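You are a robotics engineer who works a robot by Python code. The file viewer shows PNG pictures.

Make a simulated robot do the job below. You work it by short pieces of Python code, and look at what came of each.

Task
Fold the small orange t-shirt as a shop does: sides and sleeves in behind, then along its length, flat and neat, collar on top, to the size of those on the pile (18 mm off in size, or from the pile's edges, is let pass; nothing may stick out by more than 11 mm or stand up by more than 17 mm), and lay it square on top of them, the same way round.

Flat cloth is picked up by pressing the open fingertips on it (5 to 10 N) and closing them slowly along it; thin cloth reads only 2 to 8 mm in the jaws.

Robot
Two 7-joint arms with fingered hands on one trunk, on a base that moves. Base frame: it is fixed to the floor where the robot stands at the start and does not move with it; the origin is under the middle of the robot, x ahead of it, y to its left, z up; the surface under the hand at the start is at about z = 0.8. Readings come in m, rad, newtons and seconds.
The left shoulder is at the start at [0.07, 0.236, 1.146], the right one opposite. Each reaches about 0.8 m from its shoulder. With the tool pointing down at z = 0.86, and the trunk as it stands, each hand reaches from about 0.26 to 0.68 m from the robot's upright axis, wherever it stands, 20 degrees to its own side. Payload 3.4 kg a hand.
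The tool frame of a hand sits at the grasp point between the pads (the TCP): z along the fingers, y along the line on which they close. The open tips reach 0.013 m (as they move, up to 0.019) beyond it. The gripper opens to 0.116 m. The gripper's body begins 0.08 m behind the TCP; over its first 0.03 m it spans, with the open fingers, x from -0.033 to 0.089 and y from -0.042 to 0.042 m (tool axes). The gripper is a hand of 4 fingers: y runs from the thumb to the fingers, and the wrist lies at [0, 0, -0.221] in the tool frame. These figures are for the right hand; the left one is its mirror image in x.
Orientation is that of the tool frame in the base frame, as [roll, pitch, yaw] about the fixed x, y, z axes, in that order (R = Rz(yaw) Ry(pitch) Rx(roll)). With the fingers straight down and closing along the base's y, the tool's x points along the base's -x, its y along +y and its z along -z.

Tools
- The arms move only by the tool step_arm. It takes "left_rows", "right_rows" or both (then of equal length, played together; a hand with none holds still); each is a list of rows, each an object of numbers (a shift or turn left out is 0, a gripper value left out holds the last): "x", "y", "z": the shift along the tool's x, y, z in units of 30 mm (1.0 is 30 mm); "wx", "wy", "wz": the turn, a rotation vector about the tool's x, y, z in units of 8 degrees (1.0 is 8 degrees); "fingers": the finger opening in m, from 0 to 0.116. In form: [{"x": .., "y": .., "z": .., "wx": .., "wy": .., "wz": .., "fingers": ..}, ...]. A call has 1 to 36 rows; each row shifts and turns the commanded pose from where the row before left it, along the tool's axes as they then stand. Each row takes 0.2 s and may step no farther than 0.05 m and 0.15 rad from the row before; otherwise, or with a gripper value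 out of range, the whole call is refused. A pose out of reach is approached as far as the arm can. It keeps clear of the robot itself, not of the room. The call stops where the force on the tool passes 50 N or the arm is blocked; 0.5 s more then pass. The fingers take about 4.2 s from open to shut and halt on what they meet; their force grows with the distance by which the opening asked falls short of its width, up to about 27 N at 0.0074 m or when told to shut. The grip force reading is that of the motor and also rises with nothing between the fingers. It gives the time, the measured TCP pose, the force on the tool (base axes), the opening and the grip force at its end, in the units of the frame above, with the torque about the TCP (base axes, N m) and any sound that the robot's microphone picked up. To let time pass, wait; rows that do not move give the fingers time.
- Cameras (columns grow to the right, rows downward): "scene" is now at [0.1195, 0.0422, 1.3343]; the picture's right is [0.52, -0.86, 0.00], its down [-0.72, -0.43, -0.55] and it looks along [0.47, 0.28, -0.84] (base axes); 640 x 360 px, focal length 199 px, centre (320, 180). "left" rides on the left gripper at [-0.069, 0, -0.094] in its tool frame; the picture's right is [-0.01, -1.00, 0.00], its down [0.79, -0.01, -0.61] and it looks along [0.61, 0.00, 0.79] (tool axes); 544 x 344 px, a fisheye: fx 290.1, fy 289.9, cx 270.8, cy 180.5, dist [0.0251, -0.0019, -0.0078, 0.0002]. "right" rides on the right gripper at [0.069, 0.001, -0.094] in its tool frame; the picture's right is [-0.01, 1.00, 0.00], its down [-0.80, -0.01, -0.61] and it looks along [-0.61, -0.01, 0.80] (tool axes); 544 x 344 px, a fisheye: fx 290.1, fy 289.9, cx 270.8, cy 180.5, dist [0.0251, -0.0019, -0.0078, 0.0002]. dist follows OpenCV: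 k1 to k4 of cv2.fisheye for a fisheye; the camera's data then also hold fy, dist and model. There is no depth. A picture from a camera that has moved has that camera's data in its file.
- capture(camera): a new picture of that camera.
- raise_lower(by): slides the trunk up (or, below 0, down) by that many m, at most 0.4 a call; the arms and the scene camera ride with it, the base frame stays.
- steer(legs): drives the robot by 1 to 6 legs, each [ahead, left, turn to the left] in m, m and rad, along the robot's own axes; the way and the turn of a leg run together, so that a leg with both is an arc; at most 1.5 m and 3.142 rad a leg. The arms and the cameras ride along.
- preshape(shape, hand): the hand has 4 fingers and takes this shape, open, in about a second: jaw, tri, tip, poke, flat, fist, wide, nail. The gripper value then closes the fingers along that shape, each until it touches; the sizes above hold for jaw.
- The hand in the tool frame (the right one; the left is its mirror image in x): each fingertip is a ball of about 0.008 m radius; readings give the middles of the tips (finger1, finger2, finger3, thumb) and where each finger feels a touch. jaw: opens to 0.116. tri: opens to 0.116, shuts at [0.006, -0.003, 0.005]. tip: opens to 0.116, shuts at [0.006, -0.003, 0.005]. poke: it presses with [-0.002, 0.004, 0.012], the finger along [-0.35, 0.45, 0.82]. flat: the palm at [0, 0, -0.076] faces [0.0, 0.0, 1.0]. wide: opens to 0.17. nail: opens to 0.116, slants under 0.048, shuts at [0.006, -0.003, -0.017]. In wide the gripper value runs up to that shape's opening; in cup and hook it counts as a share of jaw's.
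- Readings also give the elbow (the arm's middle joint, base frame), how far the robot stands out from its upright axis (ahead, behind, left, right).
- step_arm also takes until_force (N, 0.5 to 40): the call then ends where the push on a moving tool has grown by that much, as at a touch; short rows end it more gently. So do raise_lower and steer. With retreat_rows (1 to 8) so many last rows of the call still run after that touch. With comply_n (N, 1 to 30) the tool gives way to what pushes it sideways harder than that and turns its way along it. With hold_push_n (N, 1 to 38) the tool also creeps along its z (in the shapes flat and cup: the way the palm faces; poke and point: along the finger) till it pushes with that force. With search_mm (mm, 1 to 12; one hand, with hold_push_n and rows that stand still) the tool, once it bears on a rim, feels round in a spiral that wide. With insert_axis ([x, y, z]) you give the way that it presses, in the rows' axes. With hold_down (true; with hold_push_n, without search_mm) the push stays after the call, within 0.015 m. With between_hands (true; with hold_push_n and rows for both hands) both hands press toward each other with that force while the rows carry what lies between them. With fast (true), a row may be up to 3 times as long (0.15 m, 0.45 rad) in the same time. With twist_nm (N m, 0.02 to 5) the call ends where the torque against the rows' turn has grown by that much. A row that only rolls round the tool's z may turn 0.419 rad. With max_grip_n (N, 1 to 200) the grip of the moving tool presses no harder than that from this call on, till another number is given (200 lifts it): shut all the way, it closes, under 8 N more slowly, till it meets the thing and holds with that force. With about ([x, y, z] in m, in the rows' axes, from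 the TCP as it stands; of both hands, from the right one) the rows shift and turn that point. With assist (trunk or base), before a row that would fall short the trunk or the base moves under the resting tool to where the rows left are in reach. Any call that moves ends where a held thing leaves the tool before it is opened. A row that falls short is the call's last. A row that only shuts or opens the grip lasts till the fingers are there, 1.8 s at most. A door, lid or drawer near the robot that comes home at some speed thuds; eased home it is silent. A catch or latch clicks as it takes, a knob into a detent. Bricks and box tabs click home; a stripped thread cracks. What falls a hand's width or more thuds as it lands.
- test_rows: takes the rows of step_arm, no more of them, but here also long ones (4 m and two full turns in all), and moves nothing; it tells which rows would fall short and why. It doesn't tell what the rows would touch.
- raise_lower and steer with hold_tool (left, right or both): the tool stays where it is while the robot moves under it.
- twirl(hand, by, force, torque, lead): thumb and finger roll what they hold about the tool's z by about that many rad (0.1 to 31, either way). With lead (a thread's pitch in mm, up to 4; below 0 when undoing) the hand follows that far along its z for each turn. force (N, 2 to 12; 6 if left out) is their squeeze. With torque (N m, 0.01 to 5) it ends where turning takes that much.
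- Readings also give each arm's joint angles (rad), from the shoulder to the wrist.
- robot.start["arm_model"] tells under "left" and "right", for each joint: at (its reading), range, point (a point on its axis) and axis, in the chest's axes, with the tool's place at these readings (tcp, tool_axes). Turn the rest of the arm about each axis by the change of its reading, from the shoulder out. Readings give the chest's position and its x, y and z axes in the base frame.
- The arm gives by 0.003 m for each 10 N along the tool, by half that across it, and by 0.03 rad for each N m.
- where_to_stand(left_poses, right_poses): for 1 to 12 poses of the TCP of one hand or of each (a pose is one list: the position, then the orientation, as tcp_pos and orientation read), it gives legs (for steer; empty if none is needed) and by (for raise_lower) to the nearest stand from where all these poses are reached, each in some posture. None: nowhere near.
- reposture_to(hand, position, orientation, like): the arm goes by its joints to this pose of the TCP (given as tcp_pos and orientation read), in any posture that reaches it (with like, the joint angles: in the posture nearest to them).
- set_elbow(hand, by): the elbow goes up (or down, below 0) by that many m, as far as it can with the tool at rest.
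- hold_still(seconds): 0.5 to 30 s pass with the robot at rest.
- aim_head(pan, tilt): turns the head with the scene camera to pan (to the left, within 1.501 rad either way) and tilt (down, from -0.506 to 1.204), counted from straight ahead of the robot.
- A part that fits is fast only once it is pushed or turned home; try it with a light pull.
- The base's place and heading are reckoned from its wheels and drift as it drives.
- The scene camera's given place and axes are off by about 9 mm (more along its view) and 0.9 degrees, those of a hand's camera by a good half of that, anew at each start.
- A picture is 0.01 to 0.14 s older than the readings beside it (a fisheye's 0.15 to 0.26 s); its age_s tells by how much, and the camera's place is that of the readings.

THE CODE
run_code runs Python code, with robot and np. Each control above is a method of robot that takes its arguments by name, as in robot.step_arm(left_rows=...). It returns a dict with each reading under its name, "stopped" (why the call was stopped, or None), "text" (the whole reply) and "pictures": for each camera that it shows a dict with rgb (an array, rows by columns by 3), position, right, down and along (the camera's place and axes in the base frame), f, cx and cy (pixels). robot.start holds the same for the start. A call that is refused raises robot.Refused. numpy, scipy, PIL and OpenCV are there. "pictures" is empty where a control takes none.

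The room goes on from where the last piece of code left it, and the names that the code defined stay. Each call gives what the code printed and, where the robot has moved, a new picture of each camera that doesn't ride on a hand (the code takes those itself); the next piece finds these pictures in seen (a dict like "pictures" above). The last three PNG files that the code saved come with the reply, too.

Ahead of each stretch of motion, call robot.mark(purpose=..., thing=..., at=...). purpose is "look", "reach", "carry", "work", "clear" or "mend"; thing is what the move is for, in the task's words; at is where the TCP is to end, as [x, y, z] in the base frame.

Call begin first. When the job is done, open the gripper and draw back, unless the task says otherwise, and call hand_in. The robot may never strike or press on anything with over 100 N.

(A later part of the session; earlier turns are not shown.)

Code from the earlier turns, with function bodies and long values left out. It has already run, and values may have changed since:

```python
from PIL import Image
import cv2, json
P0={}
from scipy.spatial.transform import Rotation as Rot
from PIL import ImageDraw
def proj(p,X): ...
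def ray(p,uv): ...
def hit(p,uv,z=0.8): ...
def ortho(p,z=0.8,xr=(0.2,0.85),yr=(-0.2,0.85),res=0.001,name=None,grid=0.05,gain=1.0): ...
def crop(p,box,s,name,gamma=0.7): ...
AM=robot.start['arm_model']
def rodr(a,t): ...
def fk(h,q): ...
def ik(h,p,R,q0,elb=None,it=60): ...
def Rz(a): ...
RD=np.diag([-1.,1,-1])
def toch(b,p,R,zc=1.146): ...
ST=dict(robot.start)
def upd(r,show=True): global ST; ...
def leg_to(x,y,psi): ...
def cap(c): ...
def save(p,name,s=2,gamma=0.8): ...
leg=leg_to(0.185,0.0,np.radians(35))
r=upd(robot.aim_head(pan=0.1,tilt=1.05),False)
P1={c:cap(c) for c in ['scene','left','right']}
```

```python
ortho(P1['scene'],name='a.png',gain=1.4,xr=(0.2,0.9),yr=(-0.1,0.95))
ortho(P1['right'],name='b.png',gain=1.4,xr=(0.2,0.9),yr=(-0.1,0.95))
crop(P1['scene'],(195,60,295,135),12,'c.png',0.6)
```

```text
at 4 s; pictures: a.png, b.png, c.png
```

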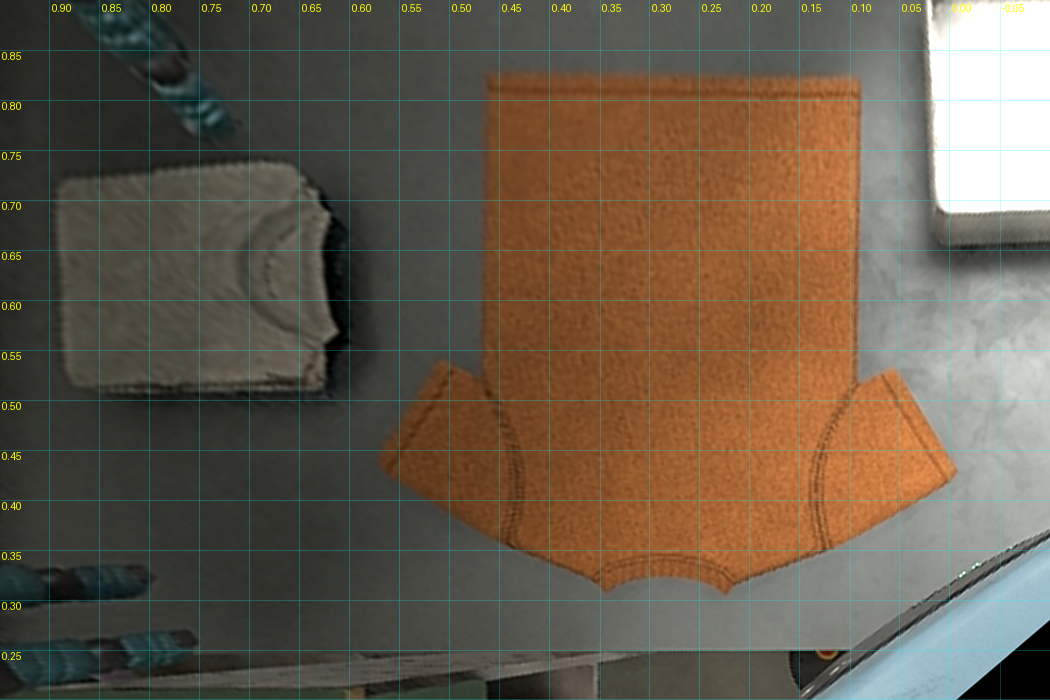

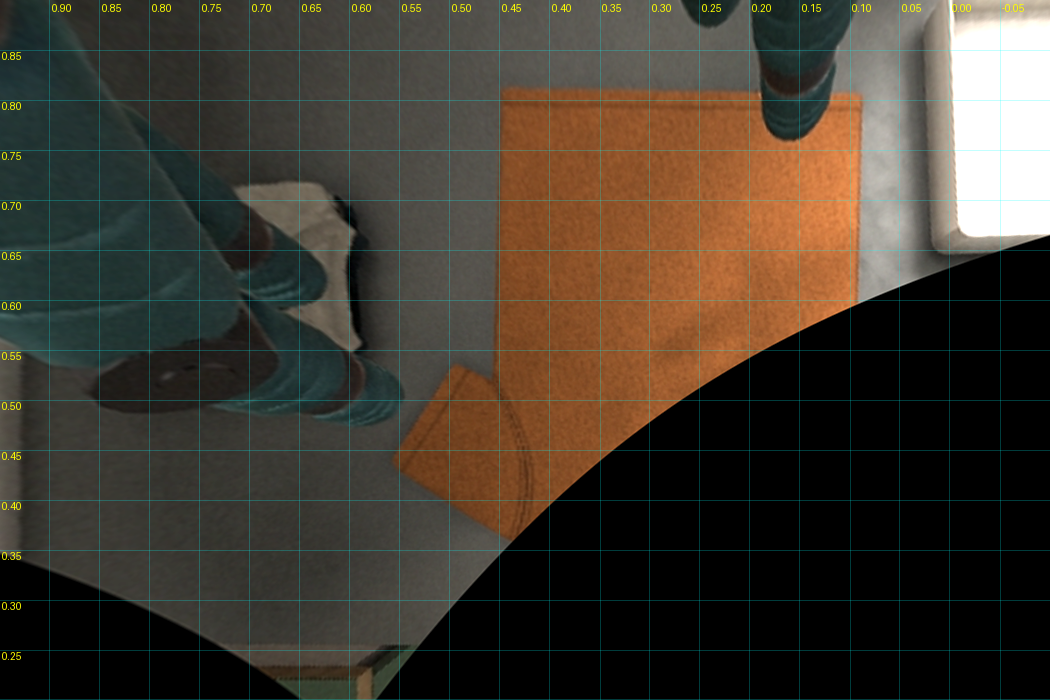

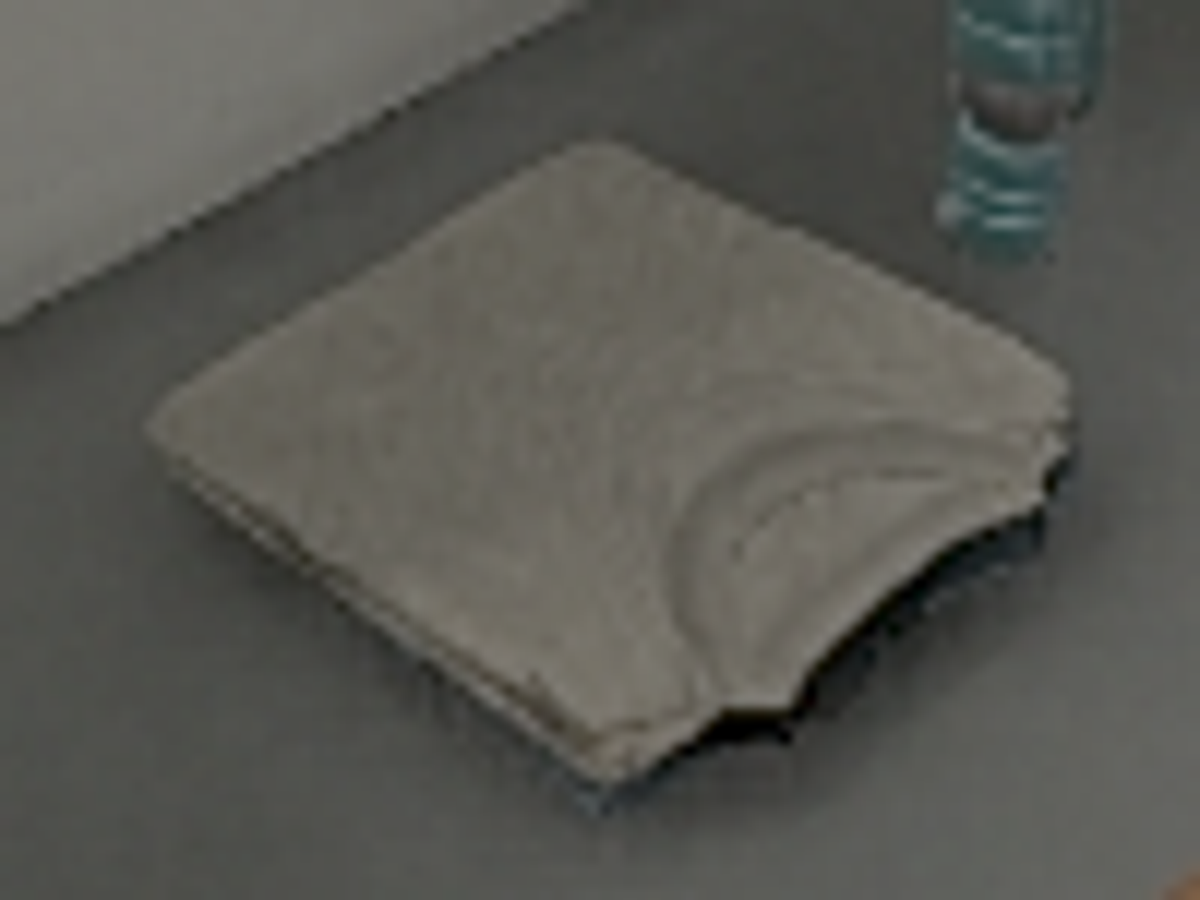

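```python
from scipy.optimize import least_squares
def rays(p,UV):
    UV=np.atleast_2d(UV).astype(float)
    if p.get('model')=='fisheye':
        a=(UV[:,0]-p['cx'])/p['f']; b=(UV[:,1]-p['cy'])/p['fy']; td=np.hypot(a,b); th=td.copy(); k=p['dist']
        for _ in range(12): th=td/(1+k[0]*th**2+k[1]*th**4+k[2]*th**6+k[3]*th**8)
        s=np.sin(th)/np.maximum(td,1e-9); d=np.c_[a*s,b*s,np.cos(th)]
    else:
        d=np.c_[(UV[:,0]-p['cx'])/p['f'],(UV[:,1]-p['cy'])/p['f'],np.ones(len(UV))]
        d/=np.linalg.norm(d,axis=1)[:,None]
    return d
def camR(p): return np.c_[p['right'],p['down'],p['along']]
def orange_contour(p,step=12):
    im=p['rgb'].astype(np.float32); s=4
    up=cv2.resize(im,None,fx=s,fy=s,interpolation=cv2.INTER_CUBIC)
    d=up[...,0]-up[...,2]; sat=d/(up[...,0]+8)
    m0=((sat>0.35)&(up[...,0]>1.3*up[...,1])).astype(np.uint8)
    n,lab,stt,_=cv2.connectedComponentsWithStats(m0); m0=(lab==1+np.argmax(stt[1:,4])).astype(np.uint8)
    er=cv2.erode(m0,np.ones((13,13),np.uint8)).astype(np.float32)
    loc=cv2.GaussianBlur(d*er,(0,0),10)/(cv2.GaussianBlur(er,(0,0),10)+1e-6)
    m=((d>0.5*loc)&(cv2.dilate(m0,np.ones((9,9),np.uint8))>0)).astype(np.uint8)
    cs,_=cv2.findContours(m,cv2.RETR_EXTERNAL,cv2.CHAIN_APPROX_NONE); c=max(cs,key=len)[:,0,:]
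    teal=cv2.dilate(((up[...,1]>up[...,0]*1.25)|(up.max(-1)<35)).astype(np.uint8),np.ones((25,25),np.uint8))
    ok=(c[:,0]>8)&(c[:,1]>8)&(c[:,0]<m.shape[1]-9)&(c[:,1]<m.shape[0]-9)&(teal[c[:,1],c[:,0]]==0)
    return ((c[ok][::step]+0.5)/s-0.5)
views=[('scene',0,P0['scene']),('left',0,P0['left']),('right',0,P0['right']),('scene',1,P1['scene']),('left',1,P1['left']),('right',1,P1['right'])]
obs=[rays(p,orange_contour(p,8 if c=='scene' else 16)) for c,s,p in views]
print([len(o) for o in obs])
V0=np.array([[0.805,0.09],[0.66,0.092],[0.512,0.093],[0.53,0.057],[0.43,-0.005],[0.355,0.125],[0.322,0.214],[0.313,0.224],[0.326,0.25],[0.331,0.283],[0.326,0.316],[0.315,0.34],[0.324,0.35],[0.36,0.437],[0.44,0.56],[0.537,0.497],[0.52,0.457],[0.66,0.453],[0.81,0.45],[0.808,0.27]])
def segd(X,V):
    A=V; B=np.roll(V,-1,0); AB=B-A; L=(AB**2).sum(1)
    t=np.clip(((X[:,None]-A)*AB).sum(-1)/L,0,1); D=X[:,None]-(A+t[...,None]*AB); d=np.linalg.norm(D,axis=-1); i=d.argmin(1); k=np.arange(len(X))
    return d[k,i]*np.sign(AB[i,0]*D[k,i,1]-AB[i,1]*D[k,i,0])
CI={'scene':0,'left':1,'right':2}
def corr(p,e,od=None,b=None):
    R=camR(p); pos=p['position']+R@e[:3]; R=R@Rot.from_rotvec(e[3:]).as_matrix()
    if od is not None:
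        Q=Rz(od[2]); c=np.array([b[0],b[1],0]); pos=Q@(pos-c)+c+[od[0],od[1],0]; R=Q@R
    q=dict(p); q['position']=pos; q['right'],q['down'],q['along']=R.T; return q
def back(q,d,z):
    D=d@camR(q).T; t=(z-q['position'][2])/D[:,2]; return q['position'][:2]+t[:,None]*D[:,:2],t
def res(x):
    E=x[:18].reshape(3,6); od=x[18:21]; z=x[21]; V=x[22:].reshape(-1,2); out=[]
    for (c,s,p),d in zip(views,obs):
        q=corr(p,E[CI[c]],od if s==0 else None,(0,0)); X,t=back(q,d,z)
        out.append(segd(X,V)/(t/p['f'])/1.0)
    out+= [E[0,:3]/[0.005,0.005,0.008],E[0,3:]/0.01,E[1,:3]/0.003,E[1,3:]/0.006,E[2,:3]/0.003,E[2,3:]/0.006,od/[0.004,0.004,0.008],[(z-0.8)/0.02],(V-V0).ravel()/0.02]
    return np.concatenate(out)
x0=np.r_[np.zeros(21),0.802,V0.ravel()]
sol=least_squares(res,x0,loss='soft_l1',x_scale=0.01,max_nfev=60); x=sol.x
E=x[:18].reshape(3,6); V=x[22:].reshape(-1,2)
np.set_printoptions(suppress=True,precision=4,linewidth=160)
print(E,x[18:22],V,np.std(res(x)[:sum(map(len,obs))]),sep='\n')
print(np.sqrt(np.diag(np.linalg.inv(sol.jac.T@sol.jac)))[:22])
```

```text
[210, 94, 129, 261, 62, 137]
[[ 0.0003 -0.0001  0.0122 -0.0023  0.0009  0.0021]
 [ 0.0053 -0.0013  0.0019 -0.0025 -0.013  -0.0023]
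 [ 0.0006  0.0016 -0.003  -0.0097  0.0033 -0.0026]]
[-0.0007 -0.001   0.0029  0.8011]
[[ 0.8129  0.0912]
 [ 0.66    0.0941]
 [ 0.5151  0.0963]
 [ 0.5309  0.0588]
 [ 0.4258 -0.0046]
 [ 0.3591  0.1098]
 [ 0.3226  0.2108]
 [ 0.3107  0.2244]
 [ 0.3242  0.2523]
 [ 0.3281  0.2864]
 [ 0.3243  0.3189]
 [ 0.3119  0.3423]
 [ 0.3244  0.3541]
 [ 0.3647  0.4532]
 [ 0.4367  0.5673]
 [ 0.5391  0.5019]
 [ 0.5214  0.4618]
 [ 0.6595  0.4588]
 [ 0.8189  0.4561]
 [ 0.8154  0.2692]]
3.063865781711386
[0.0024 0.0024 0.0028 0.0025 0.0036 0.0035 0.003  0.0026 0.0028 0.0046 0.0045 0.0035 0.0017 0.0026 0.0028 0.0036 0.0027 0.0031 0.0012 0.0013 0.0016 0.0039]
at 4 s; pictures: none, as the robot has not moved
```

```python
OD0=x[18:21].copy(); ZT=0.801
def C(p,c): return corr(p,E[CI[c]])
rr=res(x); i=0
for (c,s,p),d in zip(views,obs):
    print(c,s,np.median(np.abs(rr[i:i+len(d)])).round(2),(np.abs(rr[i:i+len(d)])>2).sum()); i+=len(d)
ims=[]
for z in [0.815,0.825,0.835,0.845]:
    row=[]
    for q in [C(P1['scene'],'scene'),C(P1['right'],'right'),corr(P0['right'],E[2],OD0,(0,0)),corr(P0['scene'],E[0],OD0,(0,0))]:
        ortho(q,z=z,xr=(0.46,0.76),yr=(0.54,0.88),name='t.png',gain=2.0); row.append(np.array(Image.open('t.png')))
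    ims.append(np.hstack(row))
import os; os.remove('t.png')
Image.fromarray(np.vstack(ims)).save('a.png')
```

```text
scene 0 0.12 0
left 0 0.2 0
right 0 0.13 3
scene 1 0.09 0
left 1 0.12 0
right 1 0.13 0
at 4 s; pictures: a.png
```

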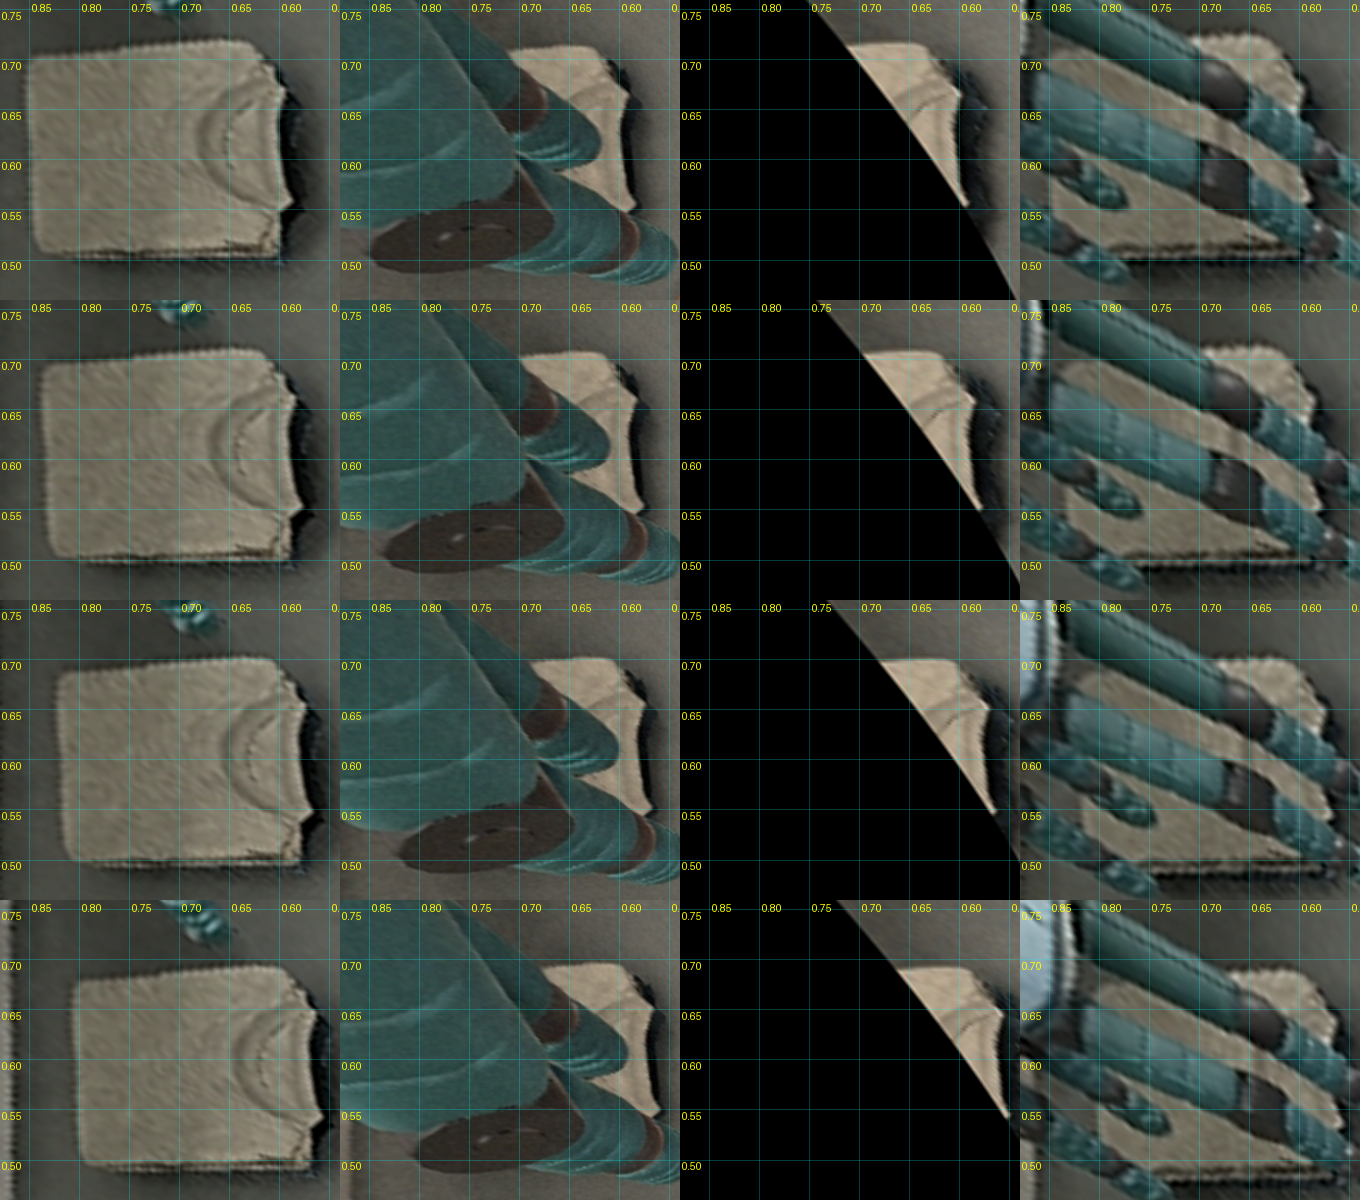

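```python
from scipy.spatial.transform import Slerp
from scipy.interpolate import CubicSpline, PchipInterpolator
def pose(h): return np.array(ST[h+'_tcp_pos'],float),Rot.from_euler('xyz',ST[h+'_orientation']).as_matrix()
def Rt(bear,tilt=(0,0,0)):
    # fingers down, tool x at this bearing (deg); then a turn (rotvec, deg, base axes)
    return Rot.from_rotvec(np.radians(tilt)).as_matrix()@Rz(np.radians(bear-180))@RD
def mkrows(h,poses,start=None):
    p,R=start if start is not None else pose(h); rows=[]
    for P,Q,f in poses:
        d=R.T@(np.asarray(P)-p)/0.03; w=Rot.from_matrix(R.T@Q).as_rotvec()/np.radians(8)
        row=dict(zip(['x','y','z','wx','wy','wz'],map(float,np.r_[d,w])))
        if f is not None: row['fingers']=float(f)
        rows.append(row); p,R=np.asarray(P,float),Q
    return rows
def ease(n,a=0.25):
    t=(np.arange(n)+0.5)/n; v=np.minimum(1,np.minimum(t/a,(1-t)/a))+0.08; return np.cumsum(v)/v.sum()
def path(h,P,R,n,via=(),f=None,start=None,Rvia=None):
    p0,R0=start if start is not None else pose(h)
    pts=np.array([p0,*via,P],float); s=np.r_[0,np.cumsum(np.linalg.norm(np.diff(pts,axis=0),axis=1)+1e-6)]; s/=s[-1]
    cs=CubicSpline(s,pts,bc_type='natural') if len(pts)>2 else (lambda t:p0+(np.array(P)-p0)*t)
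    Rs=[R0]+([] if Rvia is None else list(Rvia))+[R]
    sl=Slerp(np.linspace(0,1,len(Rs)),Rot.from_matrix(Rs)); f0=ST[h+'_grip_width']
    return [(cs(t),sl(min(t,1)).as_matrix(),None if f is None else float(np.clip(f0+(f-f0)*min(1,(k+1)/(n-1)),0,0.116))) for k,t in enumerate(ease(n))]
def chk(rows):
    return max(np.linalg.norm([r['x'],r['y'],r['z']])*0.03 for r in rows),max(np.linalg.norm([r['wx'],r['wy'],r['wz']])*np.radians(8) for r in rows)
ang=np.arctan2(0.2737-0.2833,0.8157-0.3113); O=np.array([0.3113,0.2833]); U=np.array([np.cos(ang),np.sin(ang)]); Vv=np.array([-U[1],U[0]])
def uv(p): return np.array([(p[:2]-O)@U,(p[:2]-O)@Vv])
def xy(u,v): return O+u*U+v*Vv
print([uv(v).round(4).tolist() for v in V])
W0=0.032; hb=W0/2+0.008
A,B=V[4],V[3]; e=(B-A)/np.linalg.norm(B-A); n=np.array([-e[1],e[0]]); bl=np.degrees(np.arctan2(e[1],e[0]))+180
gl=A+0.04*e+(hb+0.002)*n; gr=xy(0.471,-0.1825+hb+0.002); br=180+np.degrees(ang)
print(gl,bl,gr,br)
L=mkrows('left',path('left',[*gl,0.855],Rt(bl),18,via=[(0.40,0.25,0.98)],f=W0))
Rr=mkrows('right',path('right',[*gr,0.855],Rt(br),18,via=[(0.69,0.18,1.0)],f=W0))
print(chk(L),chk(Rr))
print(robot.test_rows(left_rows=L,right_rows=Rr)['text'])
```

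```text
[[0.5052, -0.1825], [0.3522, -0.1825], [0.2073, -0.1831], [0.2238, -0.2203], [0.1199, -0.2856], [0.0511, -0.1725], [0.0127, -0.0723], [0.0005, -0.0589], [0.0135, -0.0307], [0.0167, 0.0034], [0.0123, 0.0358], [-0.0005, 0.059], [0.0118, 0.0711], [0.0501, 0.1709], [0.1199, 0.2863], [0.2236, 0.2229], [0.2067, 0.1825], [0.3448, 0.1821], [0.5042, 0.1824], [0.5043, -0.0045]]
[0.4466 0.0383] 211.07855483242653 [0.7792 0.1179] 178.90964892357525
(np.float64(0.03936433085351896), np.float64(0.004551000538805363)) (np.float64(0.02964709736690227), np.float64(0.045130696518688306))
every row is in reach
left fingertips at the last pose, as now bent (base frame): [[0.428, 0.103, 0.85], [0.396, 0.084, 0.85], [0.464, -0.029, 0.85], [0.497, -0.01, 0.85]]
right fingertips at the last pose, as now bent (base frame): [[0.761, 0.183, 0.851], [0.799, 0.182, 0.851], [0.797, 0.05, 0.85], [0.759, 0.051, 0.85]]
at 4 s; pictures: scene
```

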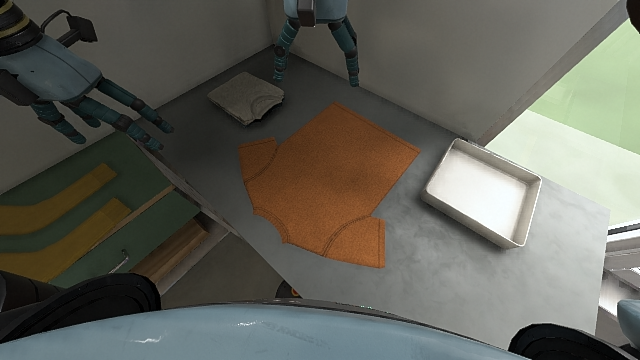

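```python
gl=A+0.04*e+hb*n; gr=xy(0.471,-0.1825+hb)
pl=[([*gl,0.855],Rt(bl),None),([*gl,0.814],Rt(bl),None),([*xy(0.145,-0.099),0.93],Rt(179),None),([*xy(0.135,0.03),0.82],Rt(147),None),([*xy(0.135,0.08),0.87],Rt(147),None)]
pr=[([*gr,0.855],Rt(br),None),([*gr,0.814],Rt(br),None),([*xy(0.471,-0.099),0.85],Rt(br),None),([*xy(0.471,-0.06),0.82],Rt(br),None),([*xy(0.471,-0.02),0.85],Rt(br),None)]
t=robot.test_rows(left_rows=mkrows('left',pl),right_rows=mkrows('right',pr))['text']; print(t)
if t.startswith('every row'):
    L=mkrows('left',path('left',[*gl,0.85],Rt(bl),18,via=[(0.40,0.25,0.98)],f=W0))
    Rr=mkrows('right',path('right',[*gr,0.85],Rt(br),18,via=[(0.69,0.18,1.0)],f=W0))
    robot.mark(purpose='reach',thing='right sleeve and right hem corner of the orange t-shirt',at=[*map(float,gl),0.814])
    r=upd(robot.step_arm(left_rows=L,right_rows=Rr)); print(r['text'])
    P2={c:cap(c) for c in ['scene','left','right']}
    for c in P2: save(P2[c],c+'.png')
```

```text
every row is in reach
left fingertips at the last pose, as now bent (base frame): [[0.499, 0.404, 0.866], [0.467, 0.425, 0.866], [0.396, 0.314, 0.866], [0.428, 0.294, 0.866]]
right fingertips at the last pose, as now bent (base frame): [[0.764, 0.319, 0.846], [0.802, 0.318, 0.846], [0.799, 0.187, 0.846], [0.761, 0.187, 0.846]]
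t 9.1 stopped None base [0.1858, -0.0068, 0.609] chest [0.1881, -0.0026, 1.1459]
  left [0.4471, 0.0359, 0.8502] [3.138, -0.002, -2.599] F [0.2, 0.4, -0.1] w 0.0317 gf 0.0 q [1.333, -0.129, -1.67, 1.836, -1.817, 1.571, 0.342]
  right [0.7791, 0.114, 0.8506] [3.14, 0.002, 3.124] F [-0.3, 0.4, 0.2] w 0.0319 gf 0.0 q [1.836, 0.611, -2.232, 1.347, -1.222, 1.14, 2.784]
clock: 9.1
left_tcp_pos: [0.4471, 0.0359, 0.8502]
left_orientation: [3.138, -0.002, -2.599]
left_wrist_force: [0.2, 0.4, -0.1]
left_ft_torque: [-0.05, 0.03, 0.0]
left_grip_width: 0.0317
left_gripper_force: 0.0
left_shape: jaw
left_fingertips: [[-0.0194, 0.0234, 0.0042], [0.0185, 0.0224, 0.0042], [0.0192, -0.023, 0.0041], [-0.019, -0.0245, 0.0054]]
left_joint angles: [1.333, -0.129, -1.67, 1.836, -1.817, 1.571, 0.342]
left_elbow: [0.357, 0.327, 1.08]
right_tcp_pos: [0.7791, 0.114, 0.8506]
right_orientation: [3.14, 0.002, 3.124]
right_wrist_force: [-0.3, 0.4, 0.2]
right_ft_torque: [-0.07, -0.03, 0.01]
right_grip_width: 0.0319
right_gripper_force: 0.0
right_shape: jaw
right_fingertips: [[0.019, 0.0246, 0.0053], [-0.0194, 0.0238, 0.0045], [-0.0191, -0.024, 0.0052], [0.0189, -0.024, 0.0047]]
right_joint angles: [1.836, 0.611, -2.232, 1.347, -1.222, 1.14, 2.784]
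right_elbow: [0.647, -0.138, 1.191]
left joints allow a turn about the tool's z of: [3.316, -2.793]
right joints allow a turn about the tool's z of: [0.349, -5.76]
trunk travel left (down, up): [-0.653, 0.287]
robot x, y, heading: [0.1858, -0.0068, 0.609]
stands out: [0.61, 0.26, 0.29, 0.45]
chest position: [0.1881, -0.0026, 1.1459]
chest axes: [[0.8213, 0.5704, -0.0029], [-0.5704, 0.8214, 0.0013], [0.0031, 0.0006, 1.0]]
head pan, tilt: [0.099, 1.049]
at 9 s; pictures: scene, scene.png, left.png, right.png
```

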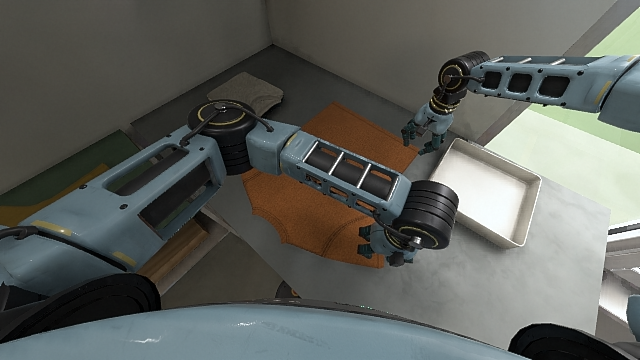

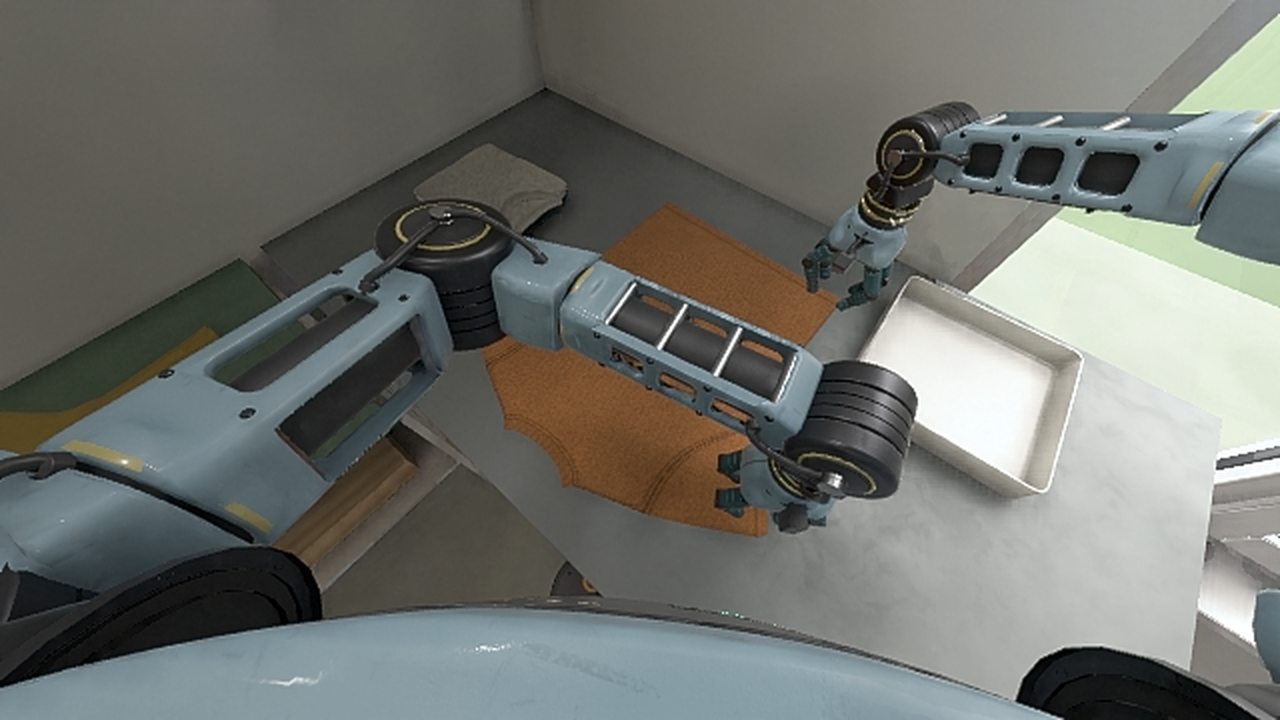

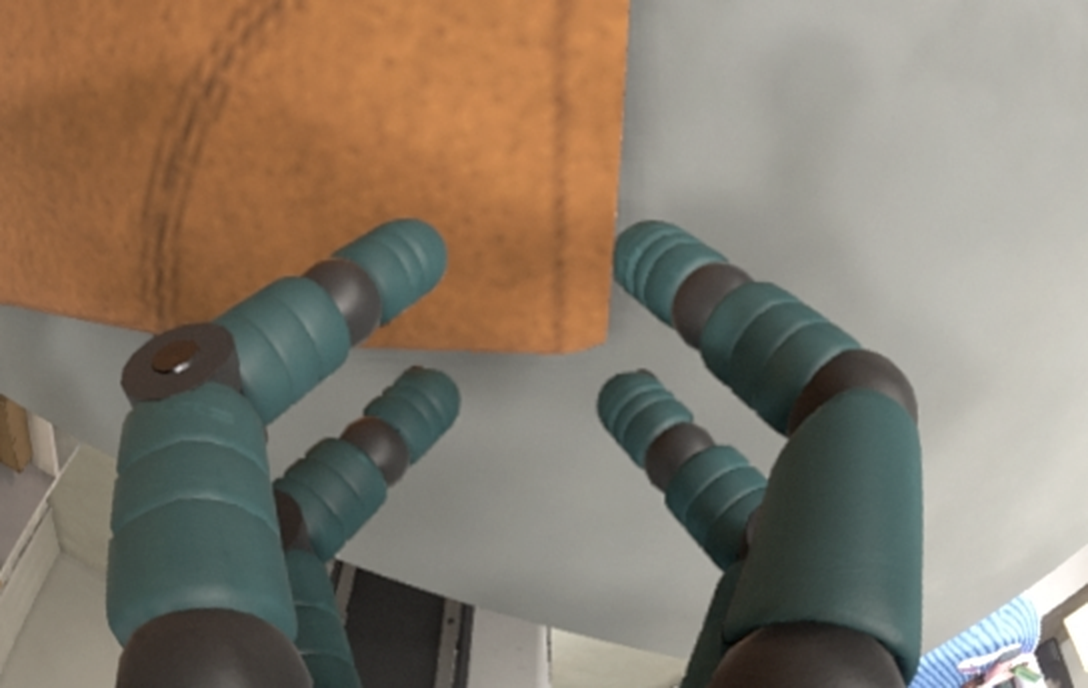

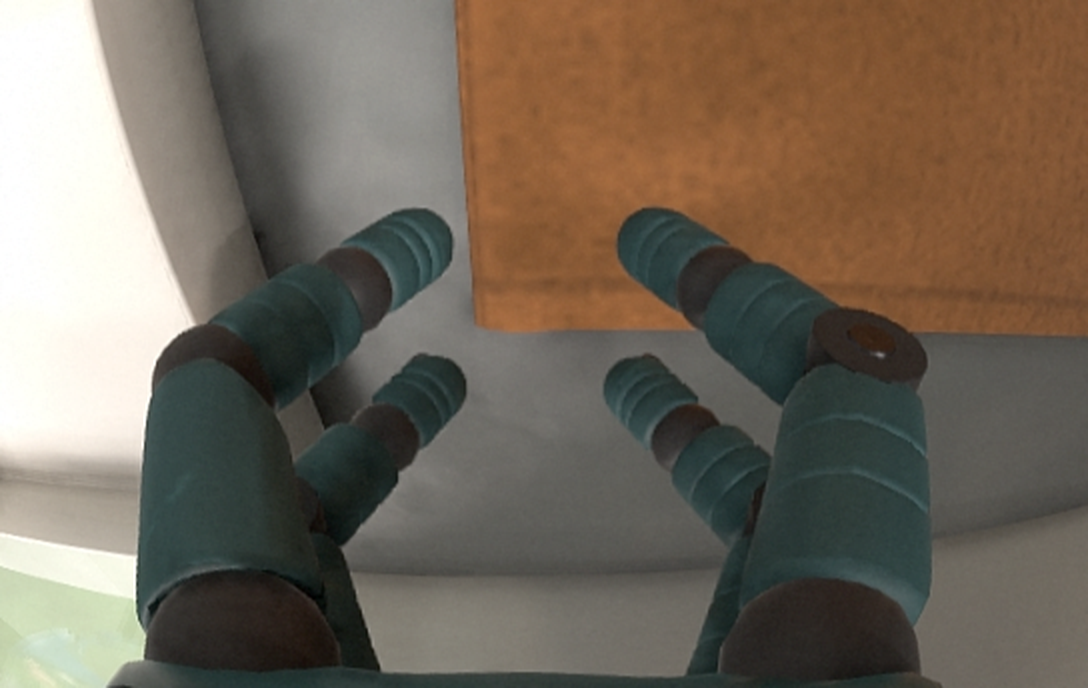

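```python
def tips(h):
    p,R=pose(h); return p+np.array(ST[h+'_fingertips'])@R.T
def overlay(p,c,name,polys=(),balls=(),s=2,gamma=0.8):
    q=C(p,c); im=((p['rgb']/255.)**gamma*255).astype(np.uint8)
    I=Image.fromarray(im).resize((im.shape[1]*s,im.shape[0]*s),Image.LANCZOS); D=ImageDraw.Draw(I)
    for pl in polys:
        pl=np.array(pl)
        for a,b in zip(pl[:-1],pl[1:]):
            w=(proj(q,np.linspace(a,b,20))+0.5)*s
            if (np.abs(w)<5000).all(): D.line([tuple(k) for k in w],fill=(0,255,255))
    for b in balls:
        w=(proj(q,b)+0.5)*s; rad=0.008/np.linalg.norm(b-q['position'])*p['f']*s
        D.ellipse([w[0]-rad,w[1]-rad,w[0]+rad,w[1]+rad],outline=(255,255,0))
    I.save(name)
V3=np.c_[np.vstack([V,V[:1]]),np.full(len(V)+1,ZT)]
for h in ['left','right']:
    T=tips(h); G=T.copy(); G[:,2]=0.809
    overlay(P2[h],h,h+'.png',[V3],list(T)+list(G))
overlay(P2['scene'],'scene','scene.png',[V3],list(tips('left'))+list(tips('right')))
```

```text
at 9 s; pictures: left.png, right.png, scene.png
```

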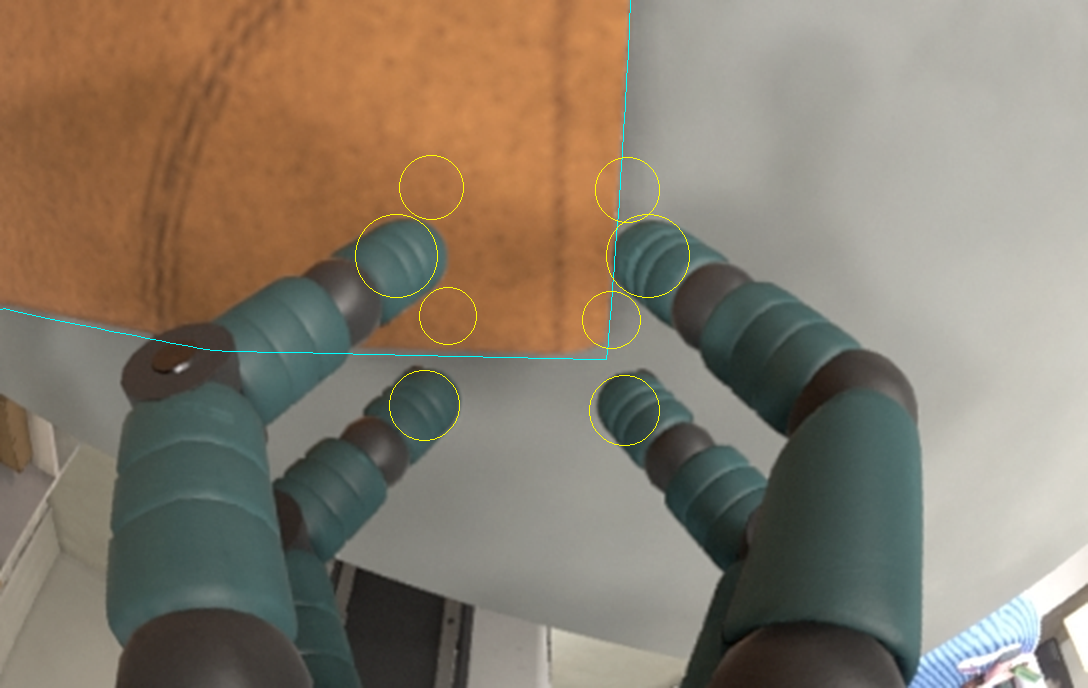

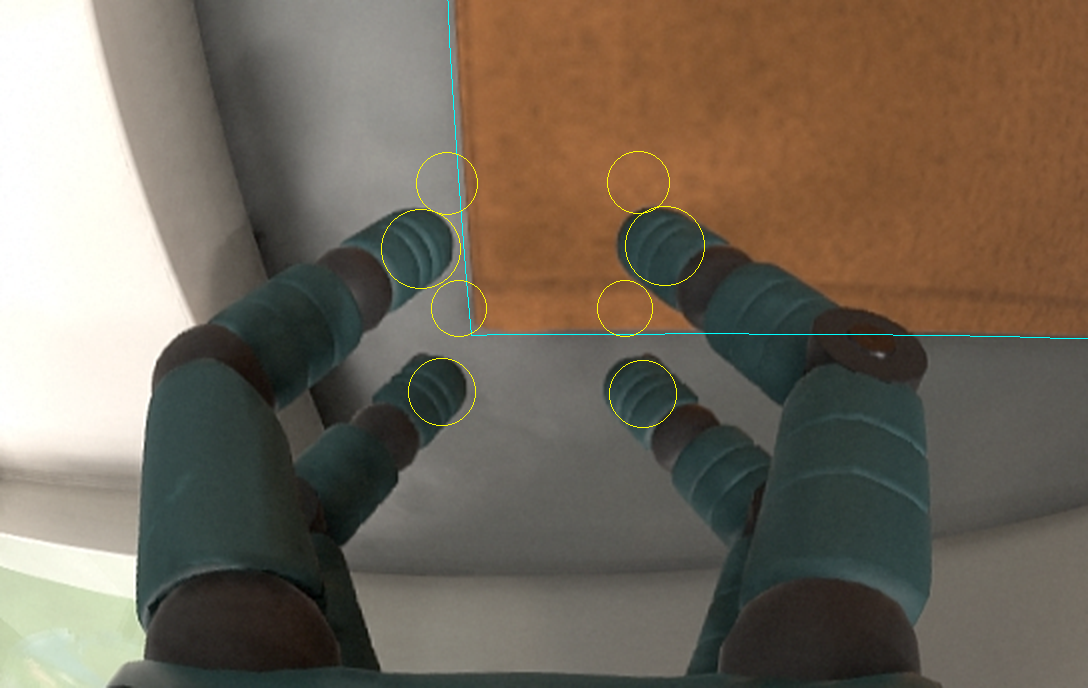

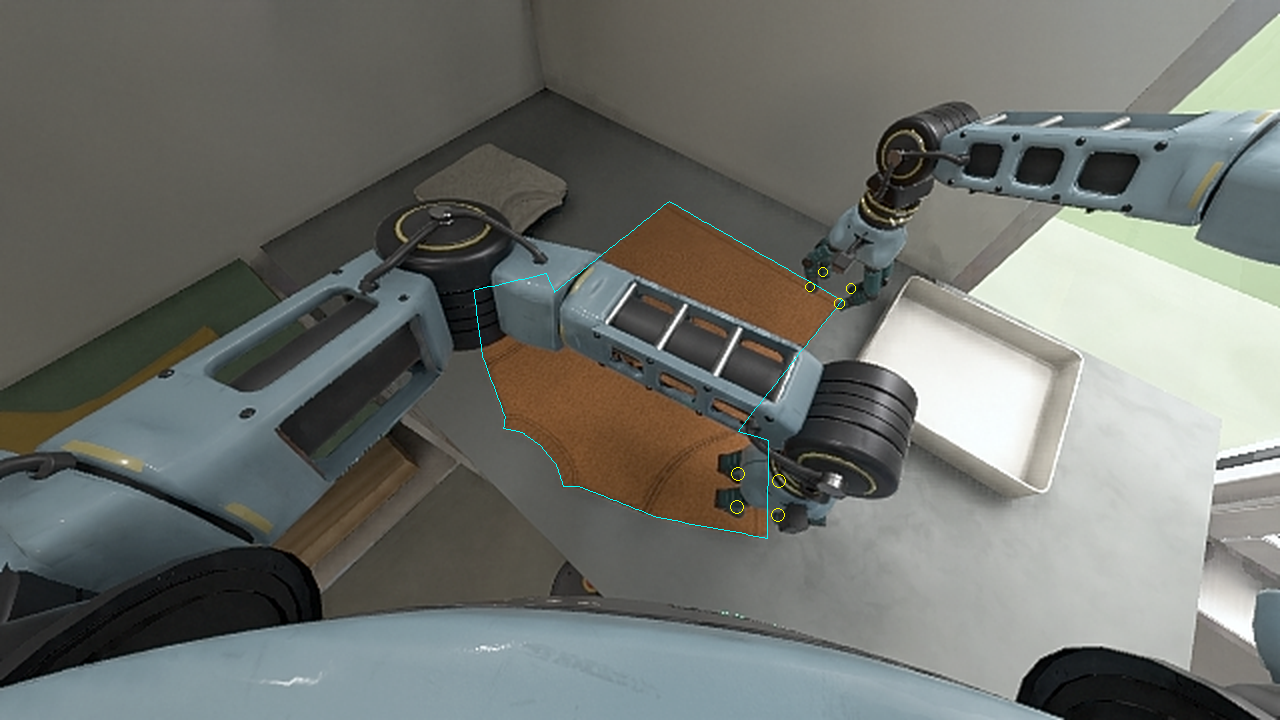

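```python
gr=xy(0.471,-0.1825+hb+0.003); gl=A+0.041*e+(hb+0.001)*n
zs=[0.842,0.834,0.827,0.822,0.818,0.815,0.812,0.809]
L=mkrows('left',[([*gl,z],Rt(bl),None) for z in zs]); Rr=mkrows('right',[([*gr,z],Rt(br),None) for z in zs])
r=upd(robot.step_arm(left_rows=L,right_rows=Rr,until_force=4)); print(r['text'])
```

```text
t 11.7 stopped stopped in row 8 (left hand): the force on the tool changed by as much as was asked; the commanded pose now lies on the row's line, as far along as the tool got base [0.1858, -0.0068, 0.609] chest [0.1878, -0.0027, 1.1458]
  left [0.4481, 0.0376, 0.8154] [-3.14, 0.0, -2.599] F [0.4, -0.2, 3.9] w 0.0314 gf 0.1 q [1.29, -0.12, -1.745, 1.803, -1.878, 1.501, 0.323]
  right [0.7791, 0.1196, 0.8154] [3.138, 0.002, 3.124] F [0.3, 0.1, 1.7] w 0.0319 gf 0.1 q [1.749, 0.569, -2.234, 1.285, -1.236, 1.08, 2.777]
clock: 11.7
left_tcp_pos: [0.4481, 0.0376, 0.8154]
left_orientation: [-3.14, 0.0, -2.599]
left_wrist_force: [0.4, -0.2, 3.9]
left_ft_torque: [0.09, 0.02, -0.01]
left_grip_width: 0.0314
left_gripper_force: 0.1
left_shape: jaw
left_fingertips: [[-0.0193, 0.0237, 0.0049], [0.0195, 0.0241, 0.0053], [0.0196, -0.0247, 0.0043], [-0.019, -0.0245, 0.0054]]
left_joint angles: [1.29, -0.12, -1.745, 1.803, -1.878, 1.501, 0.323]
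left_elbow: [0.353, 0.327, 1.067]
right_tcp_pos: [0.7791, 0.1196, 0.8154]
right_orientation: [3.138, 0.002, 3.124]
right_wrist_force: [0.3, 0.1, 1.7]
right_ft_torque: [-0.02, -0.06, 0.0]
right_grip_width: 0.0319
right_gripper_force: 0.1
right_shape: jaw
right_fingertips: [[0.019, 0.0246, 0.0053], [-0.0194, 0.0238, 0.0045], [-0.0191, -0.024, 0.0052], [0.0189, -0.024, 0.0047]]
right_joint angles: [1.749, 0.569, -2.234, 1.285, -1.236, 1.08, 2.777]
right_elbow: [0.649, -0.125, 1.172]
left joints allow a turn about the tool's z of: [3.316, -2.967]
right joints allow a turn about the tool's z of: [0.349, -5.76]
trunk travel left (down, up): [-0.653, 0.287]
robot x, y, heading: [0.1858, -0.0068, 0.609]
stands out: [0.62, 0.26, 0.29, 0.44]
chest position: [0.1878, -0.0027, 1.1458]
chest axes: [[0.8214, 0.5704, -0.0026], [-0.5704, 0.8214, 0.0012], [0.0028, 0.0005, 1.0]]
head pan, tilt: [0.099, 1.049]
stopped in row 8 (left hand): the force on the tool changed by as much as was asked; the commanded pose now lies on the row's line, as far along as the tool got
at 12 s; pictures: scene
```

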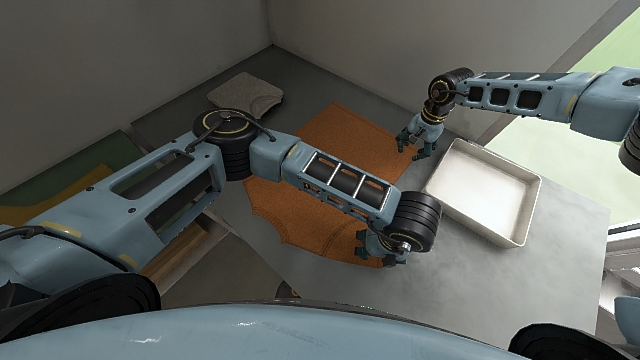

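```python
def pinch_rows(w0,sgn,step=0.004,pre=3,post=3,share=0.5):
    rows=[{'x':0.0} for _ in range(pre)]; w=w0
    while w>1e-6:
        d=min(step,w); w=max(0.0,round(w-d,5)); rows.append({'y':sgn*share*d/0.03,'fingers':w})
    return rows+[{'fingers':0.0} for _ in range(post)]
robot.mark(purpose='work',thing='pinch the right sleeve and right hem corner of the orange t-shirt',at=[*map(float,gl+0.016*n),0.814])
r=upd(robot.step_arm(left_rows=pinch_rows(W0,1),right_rows=pinch_rows(W0,1),hold_push_n=7)); print(r['text'])
P3={c:cap(c) for c in ['left','right']}
for c in P3: save(P3[c],c+'.png')
```

```text
t 14.7 stopped None base [0.1857, -0.0068, 0.609] chest [0.1867, -0.0041, 1.1459]
  left [0.4403, 0.0497, 0.812] [-3.135, -0.002, -2.597] F [1.4, -3.1, 6.2] w 0.0158 gf 26.4 q [1.292, -0.065, -1.758, 1.857, -1.888, 1.487, 0.326]
  right [0.7794, 0.1338, 0.8127] [-3.14, 0.004, 3.124] F [-0.2, -4.5, 7.9] w 0.0139 gf 27.4 q [1.717, 0.51, -2.217, 1.211, -1.222, 1.094, 2.77]
clock: 14.7
left_tcp_pos: [0.4403, 0.0497, 0.812]
left_orientation: [-3.135, -0.002, -2.597]
left_wrist_force: [1.4, -3.1, 6.2]
left_mean force: [1.54, -2.97, 6.81]
left_ft_torque: [-0.06, 0.04, 0.04]
left_grip_width: 0.0158
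left_gripper_force: 26.4
left_shape: jaw
left_fingertips: [[-0.0187, 0.0055, 0.0001], [0.0193, 0.0081, 0.0012], [0.0191, -0.0078, 0.0015], [-0.0189, -0.0099, 0.0006]]
left_joint angles: [1.292, -0.065, -1.758, 1.857, -1.888, 1.487, 0.326]
left_elbow: [0.346, 0.341, 1.066]
right_tcp_pos: [0.7794, 0.1338, 0.8127]
right_orientation: [-3.14, 0.004, 3.124]
right_wrist_force: [-0.2, -4.5, 7.9]
right_mean force: [0.1, -5.28, 7.53]
right_ft_torque: [-0.05, -0.03, -0.02]
right_grip_width: 0.0139
right_gripper_force: 27.4
right_shape: jaw
right_fingertips: [[0.0193, 0.0053, 0.001], [-0.0198, 0.007, 0.001], [-0.0188, -0.0086, 0.001], [0.0194, -0.0103, 0.0017]]
right_joint angles: [1.717, 0.51, -2.217, 1.211, -1.222, 1.094, 2.77]
right_elbow: [0.647, -0.108, 1.166]
left joints allow a turn about the tool's z of: [3.316, -2.967]
right joints allow a turn about the tool's z of: [0.349, -5.76]
trunk travel left (down, up): [-0.653, 0.287]
robot x, y, heading: [0.1857, -0.0068, 0.609]
stands out: [0.62, 0.26, 0.29, 0.43]
chest position: [0.1867, -0.0041, 1.1459]
chest axes: [[0.8213, 0.5706, -0.0011], [-0.5706, 0.8213, 0.0017], [0.0019, -0.0008, 1.0]]
head pan, tilt: [0.099, 1.049]
at 15 s; pictures: scene, left.png, right.png
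```

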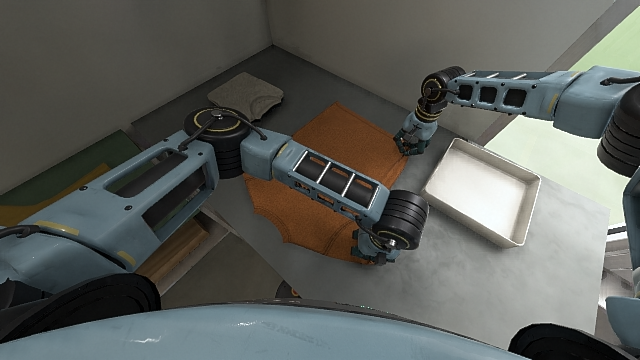

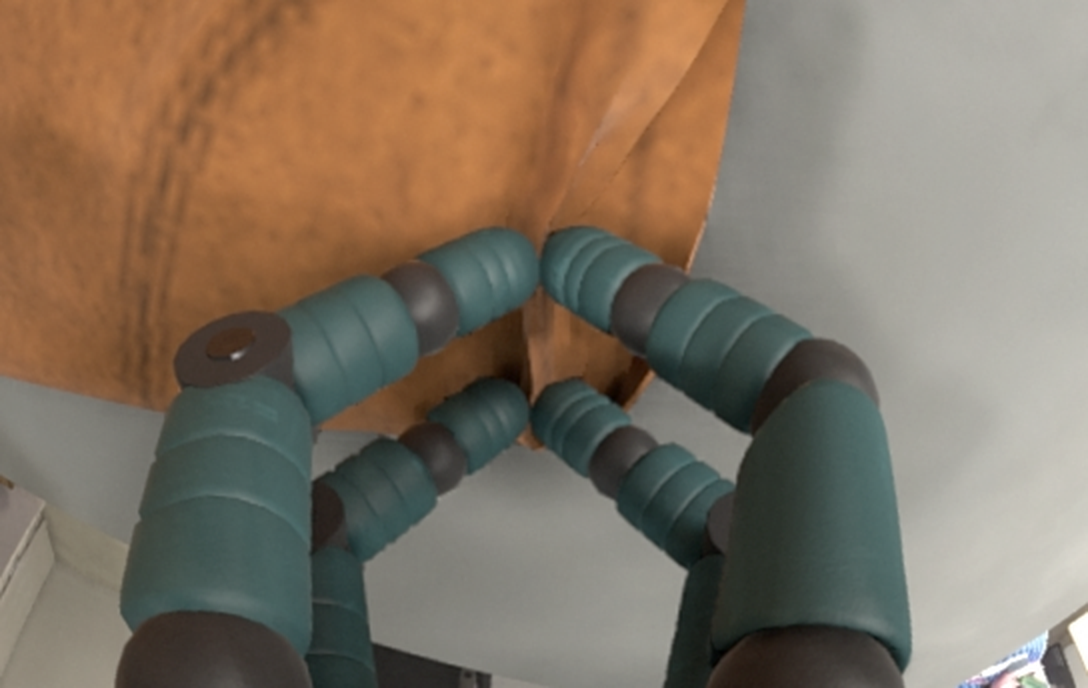

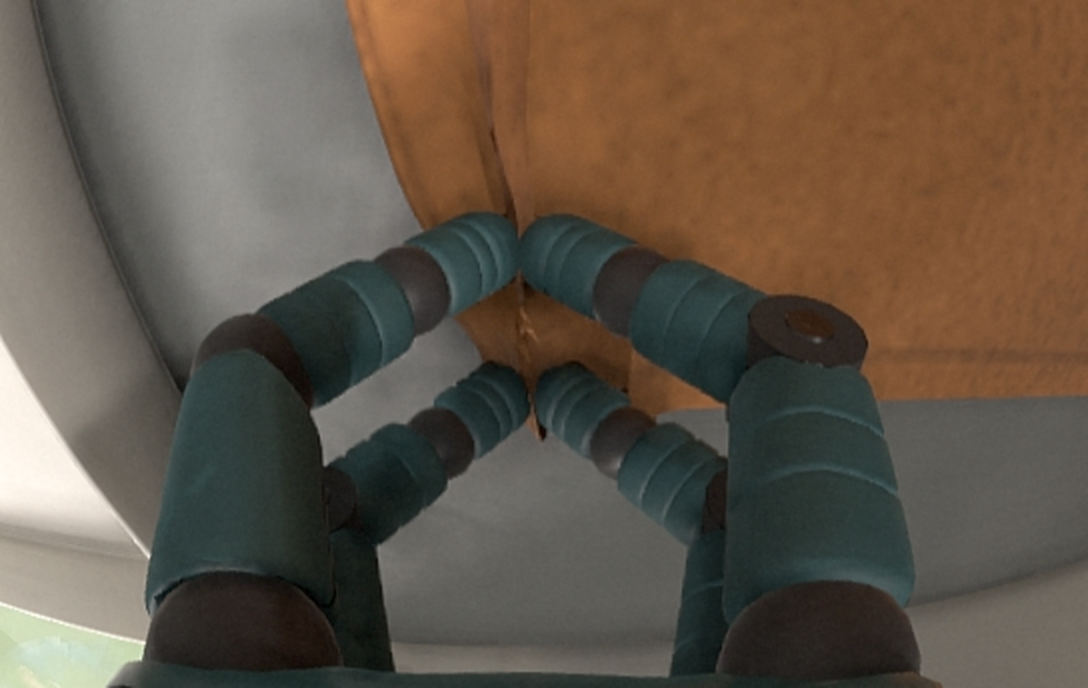

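```python
pL,RL=pose('left'); pR,RR=pose('right'); uL,vL=uv(pL); uR,vR=uv(pR); VF=-0.099
print(uL,vL,uR,vR)
def tri(s,soft=0.18):  # rounded triangle, s in 0..1 -> 0..~1
    return (np.hypot(1,soft)-np.hypot(2*s-1,soft))/(np.hypot(1,soft)-soft)
def foldpose(s,u0,v0,v1,z0,z1,H,b0,b1,u1=None,tilt=(0,0,0)):
    u1=u0 if u1 is None else u1
    return ([*xy(u0+(u1-u0)*s,v0+(v1-v0)*s),z0+(z1-z0)*s+H*tri(s)],Rt(b0+(b1-b0)*s,np.array(tilt)*s),0.0)
FL=lambda s:foldpose(s,uL,vL,0.022,0.815,0.822,0.112,bl,2*br-bl)
FR=lambda s:foldpose(s,uR,vR,-0.066,0.815,0.820,0.034,br,br)
ss=0.5*ease(11)
L=mkrows('left',[FL(s) for s in ss]); Rr=mkrows('right',[FR(s) for s in ss]); print(chk(L),chk(Rr))
robot.mark(purpose='work',thing='fold the right side and sleeve of the orange t-shirt in',at=[*map(float,FL(1)[0])])
r=upd(robot.step_arm(left_rows=L,right_rows=Rr))
P4={c:cap(c) for c in ['scene','left','right']}
crop(P4['scene'],(200,70,480,300),4,'scene.png',0.8)
for c in ['left','right']: save(P4[c],c+'.png')
```

```text
0.13342183229543425 -0.2311029525275024 0.47086008717147243 -0.1405654235894212
(np.float64(0.02171441539526528), np.float64(0.06625015394815029)) (np.float64(0.00662639786959105), np.float64(0.004538057649645128))
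t 17.7 stopped None base [0.1858, -0.0068, 0.609] chest [0.1879, -0.0017, 1.1459]
  left [0.4423, 0.1778, 0.9281] [-3.142, 0.002, 3.122] F [0.0, 0.2, -0.1] w 0.0142 gf 26.9 q [1.522, 0.361, -1.517, 2.11, -1.597, 1.625, -0.452]
  right [0.7803, 0.1723, 0.8491] [3.141, -0.01, 3.115] F [-0.9, 0.0, -0.3] w 0.0134 gf 26.5 q [1.735, 0.41, -2.159, 1.08, -1.162, 1.199, 2.751]
at 18 s; pictures: scene, scene.png, left.png, right.png
```

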